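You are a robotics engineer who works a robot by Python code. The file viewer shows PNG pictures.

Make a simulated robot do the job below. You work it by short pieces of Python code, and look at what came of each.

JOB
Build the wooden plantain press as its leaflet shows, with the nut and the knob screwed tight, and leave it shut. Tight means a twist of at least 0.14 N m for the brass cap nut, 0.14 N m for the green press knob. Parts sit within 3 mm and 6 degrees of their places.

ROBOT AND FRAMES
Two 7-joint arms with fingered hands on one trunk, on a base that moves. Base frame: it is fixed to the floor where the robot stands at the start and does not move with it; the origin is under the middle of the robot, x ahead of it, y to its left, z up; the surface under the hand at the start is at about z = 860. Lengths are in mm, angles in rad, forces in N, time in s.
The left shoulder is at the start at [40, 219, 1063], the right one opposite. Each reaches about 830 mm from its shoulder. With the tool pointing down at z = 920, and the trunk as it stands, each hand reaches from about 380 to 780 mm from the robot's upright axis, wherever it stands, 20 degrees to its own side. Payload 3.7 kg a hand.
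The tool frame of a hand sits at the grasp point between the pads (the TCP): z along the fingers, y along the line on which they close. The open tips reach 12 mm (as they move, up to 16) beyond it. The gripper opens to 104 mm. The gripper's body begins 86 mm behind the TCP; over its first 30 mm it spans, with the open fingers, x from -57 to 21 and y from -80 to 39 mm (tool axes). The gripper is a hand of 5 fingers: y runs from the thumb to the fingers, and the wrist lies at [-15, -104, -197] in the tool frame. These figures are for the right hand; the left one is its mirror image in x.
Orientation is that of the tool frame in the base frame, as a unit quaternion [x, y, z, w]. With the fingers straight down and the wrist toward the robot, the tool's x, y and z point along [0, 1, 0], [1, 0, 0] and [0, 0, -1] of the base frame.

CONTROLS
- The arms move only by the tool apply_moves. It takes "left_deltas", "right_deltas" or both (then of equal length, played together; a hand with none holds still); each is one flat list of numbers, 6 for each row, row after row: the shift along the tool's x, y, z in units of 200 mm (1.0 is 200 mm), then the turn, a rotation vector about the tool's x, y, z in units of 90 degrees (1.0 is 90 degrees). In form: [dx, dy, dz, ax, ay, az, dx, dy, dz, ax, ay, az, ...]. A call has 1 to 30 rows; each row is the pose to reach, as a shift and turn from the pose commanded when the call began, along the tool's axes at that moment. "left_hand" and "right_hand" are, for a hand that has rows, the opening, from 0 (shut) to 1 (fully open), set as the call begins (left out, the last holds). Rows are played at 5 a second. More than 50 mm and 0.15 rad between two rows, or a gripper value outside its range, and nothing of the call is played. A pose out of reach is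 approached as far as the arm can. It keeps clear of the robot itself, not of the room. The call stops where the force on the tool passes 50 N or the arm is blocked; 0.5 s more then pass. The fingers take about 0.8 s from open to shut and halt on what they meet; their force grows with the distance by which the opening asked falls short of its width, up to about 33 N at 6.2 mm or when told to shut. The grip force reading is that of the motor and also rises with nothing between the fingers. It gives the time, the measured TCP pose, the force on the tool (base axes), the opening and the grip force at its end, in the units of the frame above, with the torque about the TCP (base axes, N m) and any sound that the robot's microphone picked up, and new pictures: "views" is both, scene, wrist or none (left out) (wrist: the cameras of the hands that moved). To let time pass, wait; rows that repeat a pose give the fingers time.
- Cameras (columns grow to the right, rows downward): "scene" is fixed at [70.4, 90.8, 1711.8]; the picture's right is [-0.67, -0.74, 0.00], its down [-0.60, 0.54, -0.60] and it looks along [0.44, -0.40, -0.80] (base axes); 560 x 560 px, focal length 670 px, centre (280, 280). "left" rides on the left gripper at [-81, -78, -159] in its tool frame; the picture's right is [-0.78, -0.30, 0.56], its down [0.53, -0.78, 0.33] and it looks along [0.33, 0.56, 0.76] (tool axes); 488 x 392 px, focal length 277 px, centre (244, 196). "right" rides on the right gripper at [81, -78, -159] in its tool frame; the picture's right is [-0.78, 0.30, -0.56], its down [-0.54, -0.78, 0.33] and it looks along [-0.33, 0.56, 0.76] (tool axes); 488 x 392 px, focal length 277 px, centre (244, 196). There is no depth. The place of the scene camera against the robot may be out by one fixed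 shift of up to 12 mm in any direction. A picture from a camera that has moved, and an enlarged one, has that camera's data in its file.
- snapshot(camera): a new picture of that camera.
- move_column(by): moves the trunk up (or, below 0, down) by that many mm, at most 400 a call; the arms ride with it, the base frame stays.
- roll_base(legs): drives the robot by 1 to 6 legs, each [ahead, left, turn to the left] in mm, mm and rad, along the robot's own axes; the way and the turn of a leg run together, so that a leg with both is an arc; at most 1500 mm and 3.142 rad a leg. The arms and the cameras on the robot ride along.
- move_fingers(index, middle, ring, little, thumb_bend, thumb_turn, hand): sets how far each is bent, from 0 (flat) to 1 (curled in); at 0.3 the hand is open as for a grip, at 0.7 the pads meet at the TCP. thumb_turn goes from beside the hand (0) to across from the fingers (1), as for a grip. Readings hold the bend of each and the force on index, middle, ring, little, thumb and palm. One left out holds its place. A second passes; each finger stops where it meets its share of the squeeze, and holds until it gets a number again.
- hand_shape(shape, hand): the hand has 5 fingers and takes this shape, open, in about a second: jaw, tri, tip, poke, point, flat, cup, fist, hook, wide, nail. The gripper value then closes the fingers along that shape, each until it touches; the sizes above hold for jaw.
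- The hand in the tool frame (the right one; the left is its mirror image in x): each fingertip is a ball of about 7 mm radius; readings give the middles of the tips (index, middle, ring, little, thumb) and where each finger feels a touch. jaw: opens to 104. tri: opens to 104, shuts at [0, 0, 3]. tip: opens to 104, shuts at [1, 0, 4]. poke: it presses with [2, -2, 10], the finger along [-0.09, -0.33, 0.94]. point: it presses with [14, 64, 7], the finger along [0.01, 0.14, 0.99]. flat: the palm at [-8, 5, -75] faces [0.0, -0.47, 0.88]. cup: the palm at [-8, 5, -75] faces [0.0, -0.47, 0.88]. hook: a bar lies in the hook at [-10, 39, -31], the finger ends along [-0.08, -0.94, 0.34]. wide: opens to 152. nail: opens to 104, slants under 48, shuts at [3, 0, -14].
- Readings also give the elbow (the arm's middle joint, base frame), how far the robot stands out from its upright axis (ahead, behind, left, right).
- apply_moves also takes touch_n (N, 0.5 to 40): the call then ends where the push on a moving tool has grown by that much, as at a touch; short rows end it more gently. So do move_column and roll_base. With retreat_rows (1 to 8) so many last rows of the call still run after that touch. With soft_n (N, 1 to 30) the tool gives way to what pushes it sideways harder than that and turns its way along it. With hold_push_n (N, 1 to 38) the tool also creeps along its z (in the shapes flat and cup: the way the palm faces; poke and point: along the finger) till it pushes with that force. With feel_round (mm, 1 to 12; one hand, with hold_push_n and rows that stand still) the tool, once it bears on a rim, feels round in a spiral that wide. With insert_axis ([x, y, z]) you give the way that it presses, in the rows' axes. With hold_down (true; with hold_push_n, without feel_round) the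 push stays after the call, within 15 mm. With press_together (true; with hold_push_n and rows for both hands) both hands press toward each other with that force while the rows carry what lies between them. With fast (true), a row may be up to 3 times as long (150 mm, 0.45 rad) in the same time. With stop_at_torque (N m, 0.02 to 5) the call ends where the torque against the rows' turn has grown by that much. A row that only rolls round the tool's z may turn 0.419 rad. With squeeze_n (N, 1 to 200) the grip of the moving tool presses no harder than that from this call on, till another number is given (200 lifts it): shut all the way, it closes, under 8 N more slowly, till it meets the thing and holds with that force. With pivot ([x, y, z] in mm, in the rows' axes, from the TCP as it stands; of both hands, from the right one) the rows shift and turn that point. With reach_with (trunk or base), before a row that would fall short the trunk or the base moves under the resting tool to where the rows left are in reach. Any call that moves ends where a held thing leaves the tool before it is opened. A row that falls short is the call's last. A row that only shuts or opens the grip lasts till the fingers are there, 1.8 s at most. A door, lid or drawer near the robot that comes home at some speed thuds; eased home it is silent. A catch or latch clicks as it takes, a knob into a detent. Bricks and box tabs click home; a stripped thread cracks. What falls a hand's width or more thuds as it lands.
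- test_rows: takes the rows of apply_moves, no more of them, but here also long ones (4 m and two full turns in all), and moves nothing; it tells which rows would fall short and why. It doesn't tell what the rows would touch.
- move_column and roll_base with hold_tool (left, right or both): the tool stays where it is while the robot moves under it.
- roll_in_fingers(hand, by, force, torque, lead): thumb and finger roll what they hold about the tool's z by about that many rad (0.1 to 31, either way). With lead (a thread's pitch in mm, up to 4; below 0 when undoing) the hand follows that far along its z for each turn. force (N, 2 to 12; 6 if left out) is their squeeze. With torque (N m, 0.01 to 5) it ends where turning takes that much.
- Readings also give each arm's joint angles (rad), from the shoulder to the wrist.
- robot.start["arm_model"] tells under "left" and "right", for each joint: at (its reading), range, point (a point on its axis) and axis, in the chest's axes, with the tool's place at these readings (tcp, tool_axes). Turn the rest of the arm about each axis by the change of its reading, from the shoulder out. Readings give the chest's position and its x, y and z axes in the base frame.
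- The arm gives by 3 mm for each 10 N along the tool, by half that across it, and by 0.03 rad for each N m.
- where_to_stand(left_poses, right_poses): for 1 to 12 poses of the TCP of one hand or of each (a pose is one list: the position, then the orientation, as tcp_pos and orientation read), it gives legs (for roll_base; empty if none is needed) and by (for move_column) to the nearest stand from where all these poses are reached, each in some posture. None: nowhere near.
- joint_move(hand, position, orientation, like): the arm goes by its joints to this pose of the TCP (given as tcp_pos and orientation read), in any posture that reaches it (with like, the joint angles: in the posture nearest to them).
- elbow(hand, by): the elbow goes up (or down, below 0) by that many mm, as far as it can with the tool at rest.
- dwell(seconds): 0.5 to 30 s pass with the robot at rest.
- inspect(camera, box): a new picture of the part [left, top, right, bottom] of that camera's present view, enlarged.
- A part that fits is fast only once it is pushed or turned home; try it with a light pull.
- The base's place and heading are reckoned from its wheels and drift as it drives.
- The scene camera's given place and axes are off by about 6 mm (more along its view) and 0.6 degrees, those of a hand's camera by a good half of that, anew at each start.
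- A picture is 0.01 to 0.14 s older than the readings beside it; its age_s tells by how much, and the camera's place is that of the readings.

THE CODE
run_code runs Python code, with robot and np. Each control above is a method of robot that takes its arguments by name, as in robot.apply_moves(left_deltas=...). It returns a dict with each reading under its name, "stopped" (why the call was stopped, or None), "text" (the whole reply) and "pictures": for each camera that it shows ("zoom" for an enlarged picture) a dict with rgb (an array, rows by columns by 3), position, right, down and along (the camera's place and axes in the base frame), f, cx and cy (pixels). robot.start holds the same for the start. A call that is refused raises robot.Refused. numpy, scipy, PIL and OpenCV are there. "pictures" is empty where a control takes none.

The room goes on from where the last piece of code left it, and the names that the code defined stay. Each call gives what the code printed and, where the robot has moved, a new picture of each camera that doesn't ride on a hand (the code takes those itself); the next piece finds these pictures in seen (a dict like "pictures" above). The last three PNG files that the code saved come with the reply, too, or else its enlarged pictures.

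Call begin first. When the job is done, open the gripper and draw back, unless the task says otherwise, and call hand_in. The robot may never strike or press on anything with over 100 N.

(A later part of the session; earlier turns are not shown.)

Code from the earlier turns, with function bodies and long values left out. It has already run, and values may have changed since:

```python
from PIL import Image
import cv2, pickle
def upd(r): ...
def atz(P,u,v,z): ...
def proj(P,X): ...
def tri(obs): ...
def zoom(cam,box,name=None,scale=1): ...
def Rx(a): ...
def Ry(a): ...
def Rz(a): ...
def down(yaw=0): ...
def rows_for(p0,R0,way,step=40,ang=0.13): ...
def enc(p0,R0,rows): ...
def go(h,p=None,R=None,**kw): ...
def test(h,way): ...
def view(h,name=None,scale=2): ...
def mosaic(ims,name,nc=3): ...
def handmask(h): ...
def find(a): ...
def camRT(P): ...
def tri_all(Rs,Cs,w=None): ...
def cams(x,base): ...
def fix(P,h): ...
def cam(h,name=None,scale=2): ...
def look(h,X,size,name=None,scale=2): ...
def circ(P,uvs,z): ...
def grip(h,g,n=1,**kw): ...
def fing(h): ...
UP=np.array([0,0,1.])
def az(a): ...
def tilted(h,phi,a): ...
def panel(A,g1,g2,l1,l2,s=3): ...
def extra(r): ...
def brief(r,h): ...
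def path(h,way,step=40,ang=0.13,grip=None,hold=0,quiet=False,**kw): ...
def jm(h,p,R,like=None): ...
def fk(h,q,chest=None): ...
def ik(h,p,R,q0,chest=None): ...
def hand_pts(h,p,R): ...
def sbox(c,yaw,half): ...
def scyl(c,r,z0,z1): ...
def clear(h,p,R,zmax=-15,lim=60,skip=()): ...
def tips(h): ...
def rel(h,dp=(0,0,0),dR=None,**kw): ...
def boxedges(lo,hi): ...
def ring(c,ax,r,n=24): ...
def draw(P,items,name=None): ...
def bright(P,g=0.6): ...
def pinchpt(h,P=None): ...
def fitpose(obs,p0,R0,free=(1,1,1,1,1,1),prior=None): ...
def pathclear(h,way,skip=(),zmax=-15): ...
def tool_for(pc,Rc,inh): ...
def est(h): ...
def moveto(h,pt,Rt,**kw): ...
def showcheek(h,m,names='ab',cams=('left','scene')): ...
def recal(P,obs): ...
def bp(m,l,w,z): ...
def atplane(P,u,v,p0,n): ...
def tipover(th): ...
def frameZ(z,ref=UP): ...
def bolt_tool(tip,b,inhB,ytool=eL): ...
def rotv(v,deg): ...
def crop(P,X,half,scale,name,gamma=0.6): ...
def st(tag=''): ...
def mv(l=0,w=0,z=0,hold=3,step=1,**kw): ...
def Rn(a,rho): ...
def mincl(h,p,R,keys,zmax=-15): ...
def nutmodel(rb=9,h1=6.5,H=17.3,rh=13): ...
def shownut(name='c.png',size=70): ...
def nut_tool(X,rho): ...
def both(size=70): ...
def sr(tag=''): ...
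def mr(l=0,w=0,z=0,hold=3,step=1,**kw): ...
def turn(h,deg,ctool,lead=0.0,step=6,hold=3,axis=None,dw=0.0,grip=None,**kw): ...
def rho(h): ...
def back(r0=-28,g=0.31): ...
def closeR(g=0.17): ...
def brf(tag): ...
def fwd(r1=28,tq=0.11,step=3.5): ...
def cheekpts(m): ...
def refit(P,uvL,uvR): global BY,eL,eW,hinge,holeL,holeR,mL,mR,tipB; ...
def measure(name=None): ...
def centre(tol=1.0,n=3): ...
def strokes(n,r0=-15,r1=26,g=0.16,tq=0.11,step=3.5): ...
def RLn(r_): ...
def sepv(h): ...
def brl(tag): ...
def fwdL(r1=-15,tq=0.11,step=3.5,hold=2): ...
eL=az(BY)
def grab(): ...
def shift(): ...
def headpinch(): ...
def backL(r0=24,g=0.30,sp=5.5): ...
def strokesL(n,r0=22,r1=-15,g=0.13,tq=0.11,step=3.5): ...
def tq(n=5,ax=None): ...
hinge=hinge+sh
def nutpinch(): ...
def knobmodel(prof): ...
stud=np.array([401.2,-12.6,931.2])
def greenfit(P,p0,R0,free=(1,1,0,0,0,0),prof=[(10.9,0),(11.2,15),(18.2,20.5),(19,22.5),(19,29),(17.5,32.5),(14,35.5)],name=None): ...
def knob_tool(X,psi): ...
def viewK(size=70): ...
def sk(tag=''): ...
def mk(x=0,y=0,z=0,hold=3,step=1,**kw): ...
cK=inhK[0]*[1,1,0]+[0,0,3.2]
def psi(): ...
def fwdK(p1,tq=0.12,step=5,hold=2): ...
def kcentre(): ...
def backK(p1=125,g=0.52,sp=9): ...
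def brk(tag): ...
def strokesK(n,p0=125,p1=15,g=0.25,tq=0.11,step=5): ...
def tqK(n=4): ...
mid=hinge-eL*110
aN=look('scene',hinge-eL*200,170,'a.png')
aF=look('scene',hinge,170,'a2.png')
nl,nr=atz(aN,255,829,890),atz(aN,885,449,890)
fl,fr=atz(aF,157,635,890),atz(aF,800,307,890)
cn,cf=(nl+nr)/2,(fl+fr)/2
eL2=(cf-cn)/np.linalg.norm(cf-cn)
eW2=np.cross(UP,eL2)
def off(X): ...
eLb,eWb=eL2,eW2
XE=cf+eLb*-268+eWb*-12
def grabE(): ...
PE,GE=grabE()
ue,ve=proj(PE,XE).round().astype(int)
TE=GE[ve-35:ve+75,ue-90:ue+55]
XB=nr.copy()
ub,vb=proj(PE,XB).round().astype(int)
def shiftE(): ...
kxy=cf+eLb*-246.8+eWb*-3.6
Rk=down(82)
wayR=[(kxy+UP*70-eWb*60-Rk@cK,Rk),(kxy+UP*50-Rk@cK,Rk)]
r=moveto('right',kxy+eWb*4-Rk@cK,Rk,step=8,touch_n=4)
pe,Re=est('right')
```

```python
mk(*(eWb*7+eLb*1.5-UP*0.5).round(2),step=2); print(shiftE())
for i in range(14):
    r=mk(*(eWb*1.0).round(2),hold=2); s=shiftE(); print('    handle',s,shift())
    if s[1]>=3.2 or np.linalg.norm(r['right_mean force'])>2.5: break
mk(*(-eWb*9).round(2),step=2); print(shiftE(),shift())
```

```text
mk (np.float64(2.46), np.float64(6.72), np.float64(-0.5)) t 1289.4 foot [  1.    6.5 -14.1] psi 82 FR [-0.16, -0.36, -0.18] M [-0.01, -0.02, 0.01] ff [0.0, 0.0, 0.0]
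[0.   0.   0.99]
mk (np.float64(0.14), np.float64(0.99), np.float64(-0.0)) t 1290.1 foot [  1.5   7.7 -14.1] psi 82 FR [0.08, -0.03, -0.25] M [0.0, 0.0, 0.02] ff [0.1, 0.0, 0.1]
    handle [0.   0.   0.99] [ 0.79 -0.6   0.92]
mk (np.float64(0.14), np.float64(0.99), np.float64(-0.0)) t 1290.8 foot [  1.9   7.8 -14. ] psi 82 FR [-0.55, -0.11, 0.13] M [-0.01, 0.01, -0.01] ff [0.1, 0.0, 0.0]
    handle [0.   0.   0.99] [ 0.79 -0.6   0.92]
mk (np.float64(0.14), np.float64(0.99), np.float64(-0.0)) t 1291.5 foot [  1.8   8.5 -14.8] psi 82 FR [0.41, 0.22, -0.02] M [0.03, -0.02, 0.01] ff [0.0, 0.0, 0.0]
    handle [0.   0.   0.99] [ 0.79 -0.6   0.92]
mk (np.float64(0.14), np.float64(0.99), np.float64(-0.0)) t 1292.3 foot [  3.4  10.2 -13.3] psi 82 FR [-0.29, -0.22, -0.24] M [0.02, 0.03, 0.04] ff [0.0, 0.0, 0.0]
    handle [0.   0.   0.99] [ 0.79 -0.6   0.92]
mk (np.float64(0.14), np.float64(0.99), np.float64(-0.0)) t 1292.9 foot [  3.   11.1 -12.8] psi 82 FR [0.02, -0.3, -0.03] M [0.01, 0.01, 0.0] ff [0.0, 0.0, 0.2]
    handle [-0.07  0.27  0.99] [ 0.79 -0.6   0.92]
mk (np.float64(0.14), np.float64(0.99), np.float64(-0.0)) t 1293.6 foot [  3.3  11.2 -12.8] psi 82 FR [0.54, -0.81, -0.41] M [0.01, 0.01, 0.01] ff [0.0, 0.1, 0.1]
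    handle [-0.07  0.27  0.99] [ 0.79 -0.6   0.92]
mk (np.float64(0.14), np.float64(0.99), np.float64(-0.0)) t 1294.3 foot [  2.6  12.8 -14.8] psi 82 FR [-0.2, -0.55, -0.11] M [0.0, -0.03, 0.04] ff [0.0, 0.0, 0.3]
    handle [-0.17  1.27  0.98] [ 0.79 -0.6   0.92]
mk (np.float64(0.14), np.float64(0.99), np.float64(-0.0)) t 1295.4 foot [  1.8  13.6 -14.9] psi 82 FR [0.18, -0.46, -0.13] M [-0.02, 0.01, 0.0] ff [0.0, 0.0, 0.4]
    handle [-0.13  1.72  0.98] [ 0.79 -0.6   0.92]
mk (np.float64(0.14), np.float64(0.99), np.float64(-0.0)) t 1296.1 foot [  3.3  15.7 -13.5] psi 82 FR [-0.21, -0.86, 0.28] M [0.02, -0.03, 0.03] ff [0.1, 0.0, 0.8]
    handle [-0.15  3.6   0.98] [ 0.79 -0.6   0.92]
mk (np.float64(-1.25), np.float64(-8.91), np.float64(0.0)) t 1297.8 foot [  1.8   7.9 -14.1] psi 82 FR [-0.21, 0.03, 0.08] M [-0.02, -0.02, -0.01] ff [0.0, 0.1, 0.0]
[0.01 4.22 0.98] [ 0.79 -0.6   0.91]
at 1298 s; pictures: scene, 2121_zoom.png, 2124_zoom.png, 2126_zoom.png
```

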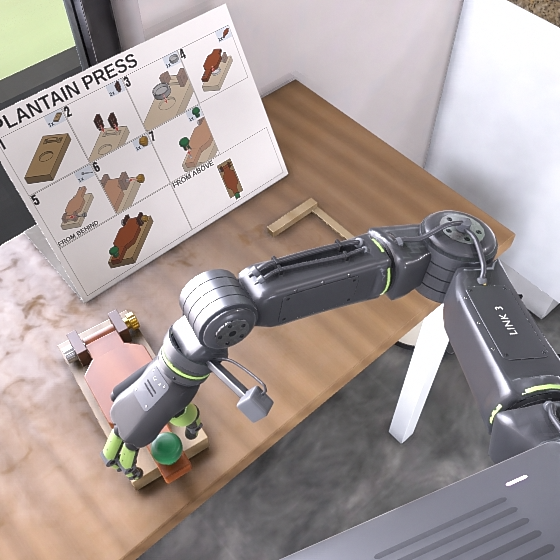

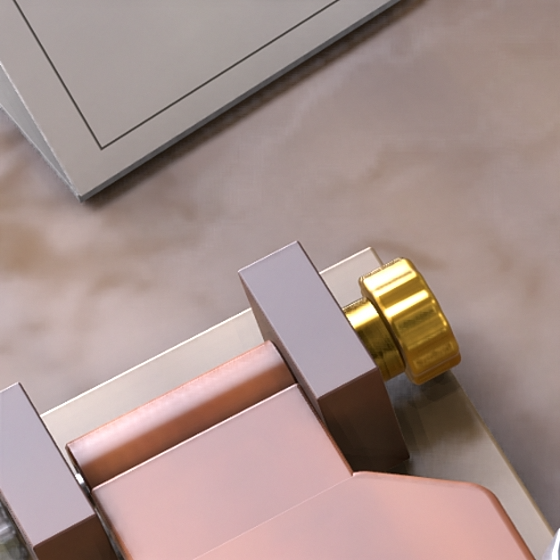

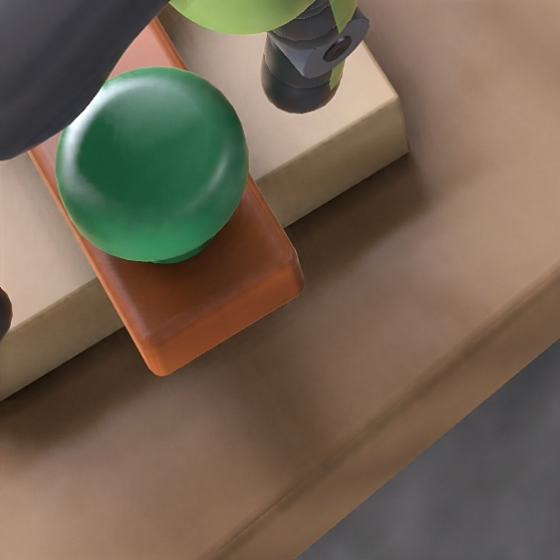

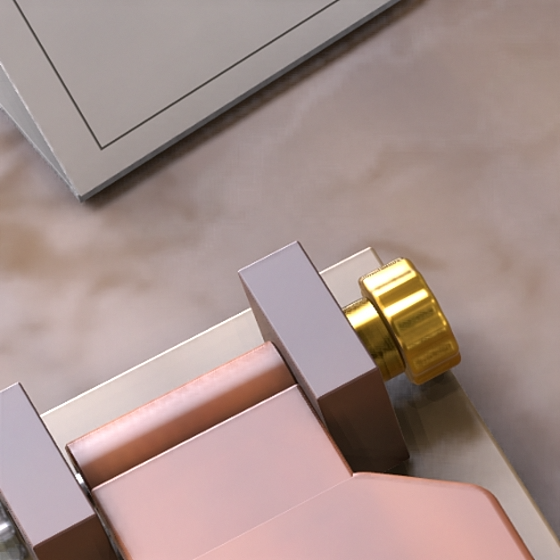

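```python
mk(*(-eWb*3).round(2),step=3)
r=rel('right',UP*60,step=12); extra(r)
r=path('right',[(np.array([440,-170,1020.]),tilted('right',0,15)),(np.array([430,-290,1030.]),tilted('right',0,15))],grip=1.0); extra(r)
r=upd(robot.dwell(seconds=2)); extra(r)
print('handle',shiftE(),'hinge',shift(),r['left_opening'],r['right_opening'])
a=look('scene',mid,340,'a.png'); b=look('left',mid,300,'b.png'); c=look('right',mid,300,'c.png')
```

```text
mk (np.float64(-0.42), np.float64(-2.97), np.float64(0.0)) t 1298.7 foot [  0.3   3.4 -16. ] psi 82 FR [0.04, 0.25, 0.01] M [-0.05, -0.02, 0.02] ff [0.1, 0.1, 0.0]
right t=1300.2 pos [402.5, -9.7, 1008.1] F [0.4, -0.9, -1.3] M [0.02, -0.03, 0.02] open 64.3 ff 0.0 q [1.48, 0.6, -1.22, 1.93, 1.67, -1.23, -0.11]
   err [1.1 0.7 3.5] ang [0. 0. 0.]
right t=1302.9 pos [431.1, -289.1, 1029.5] F [0.3, -0.5, -0.3] M [0.0, -0.04, 0.05] open 96.2 ff 0.0 q [1.29, 1.26, -0.94, 1.83, 2.01, -1.4, -1.08]
   err [ 1.1  0.9 -0.5] ang [-0.03  0.07  0.23]
handle [0.01 4.22 0.98] hinge [ 0.79 -0.6   0.92] 103.9 96.2
at 1308 s; pictures: scene, a.png, b.png, c.png
```

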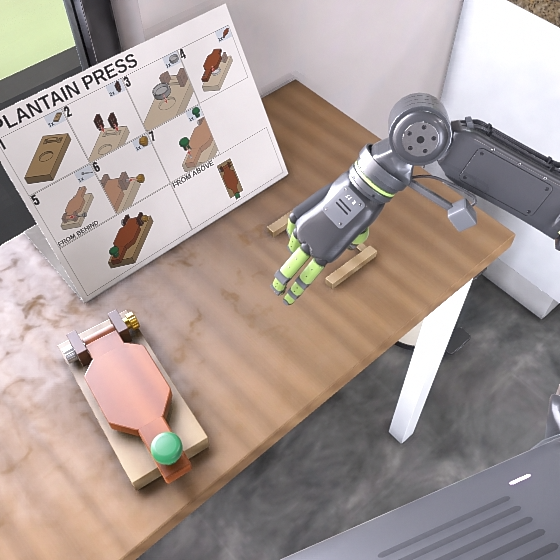

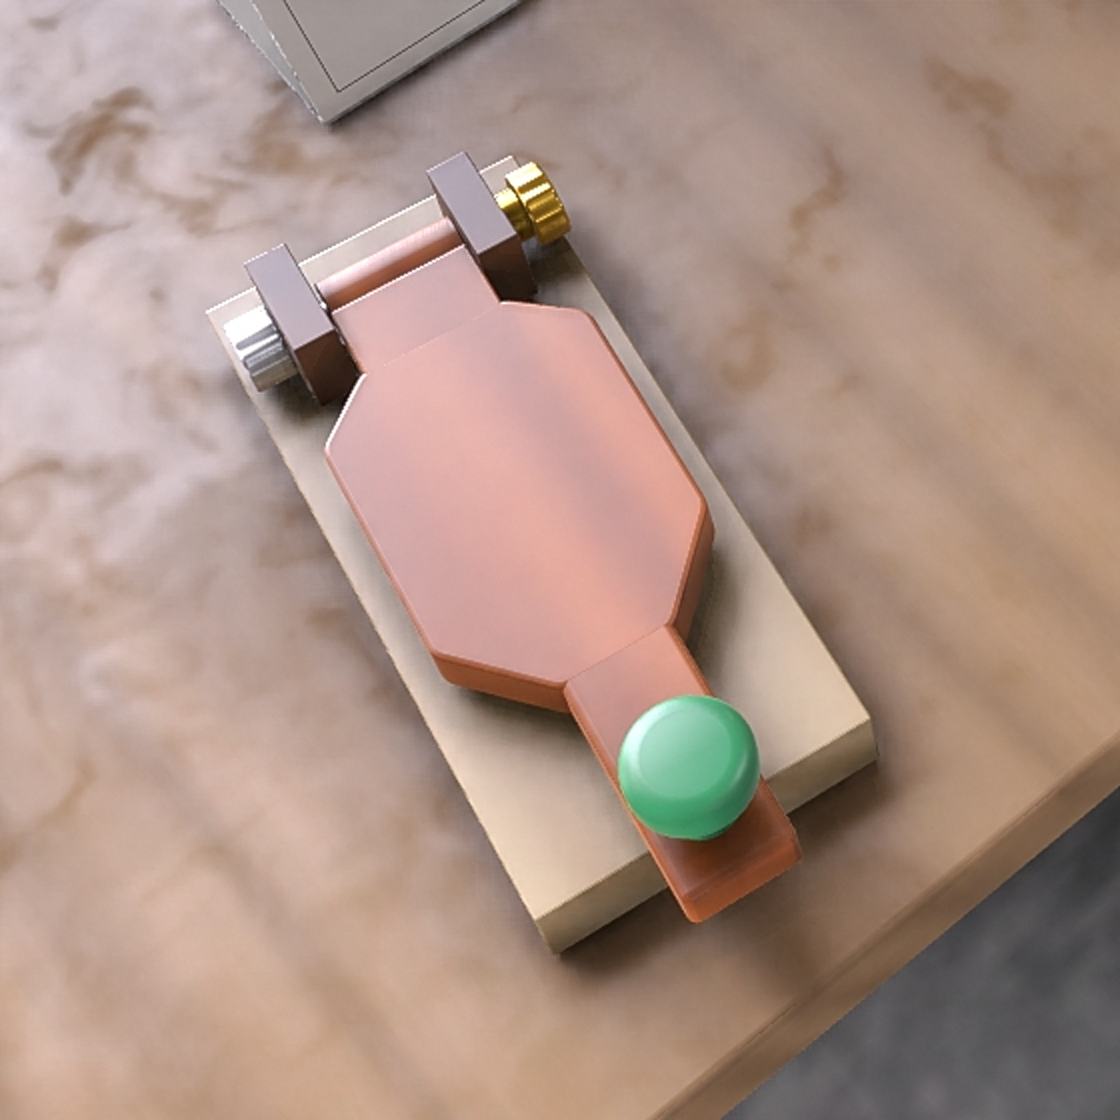

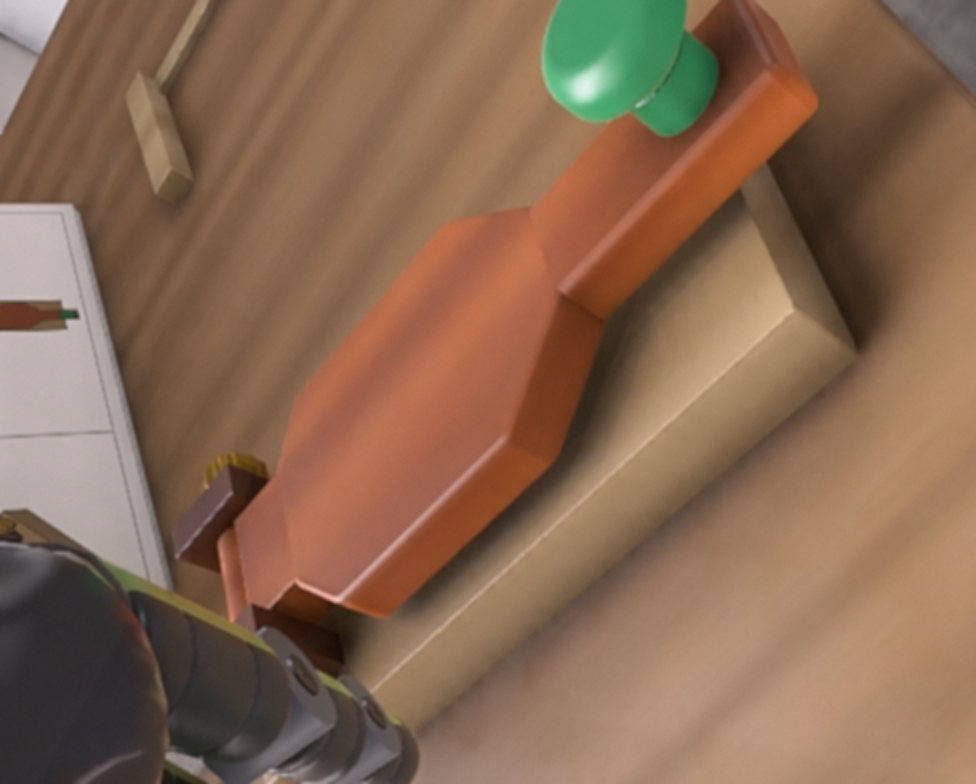

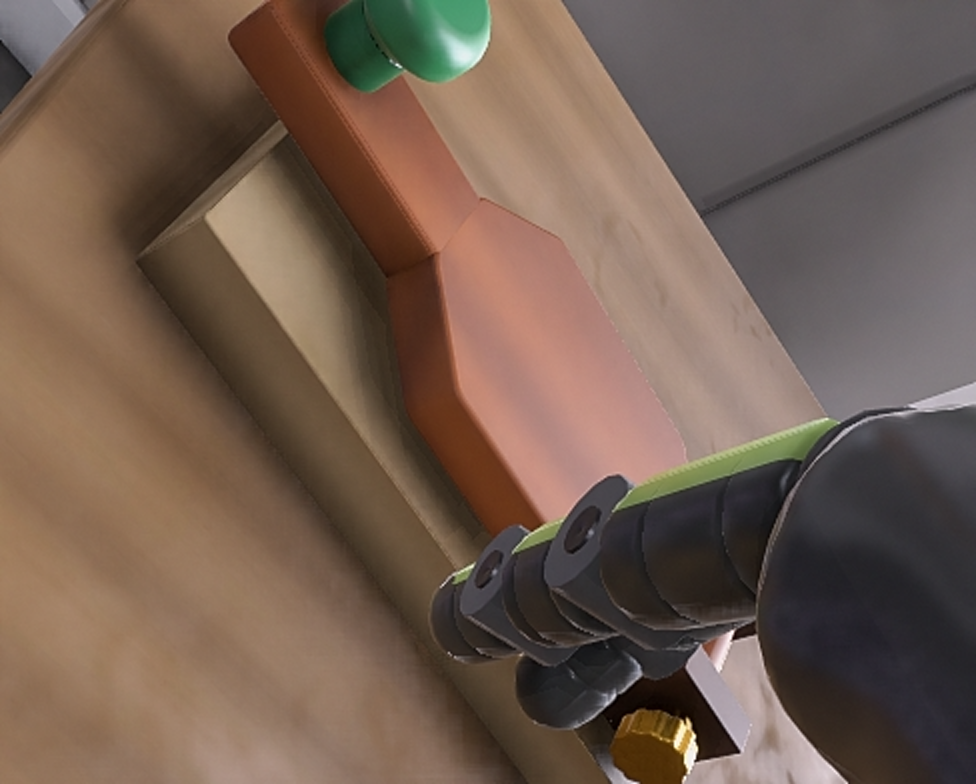

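Request:
hand_in()

```text
Handed in.
```

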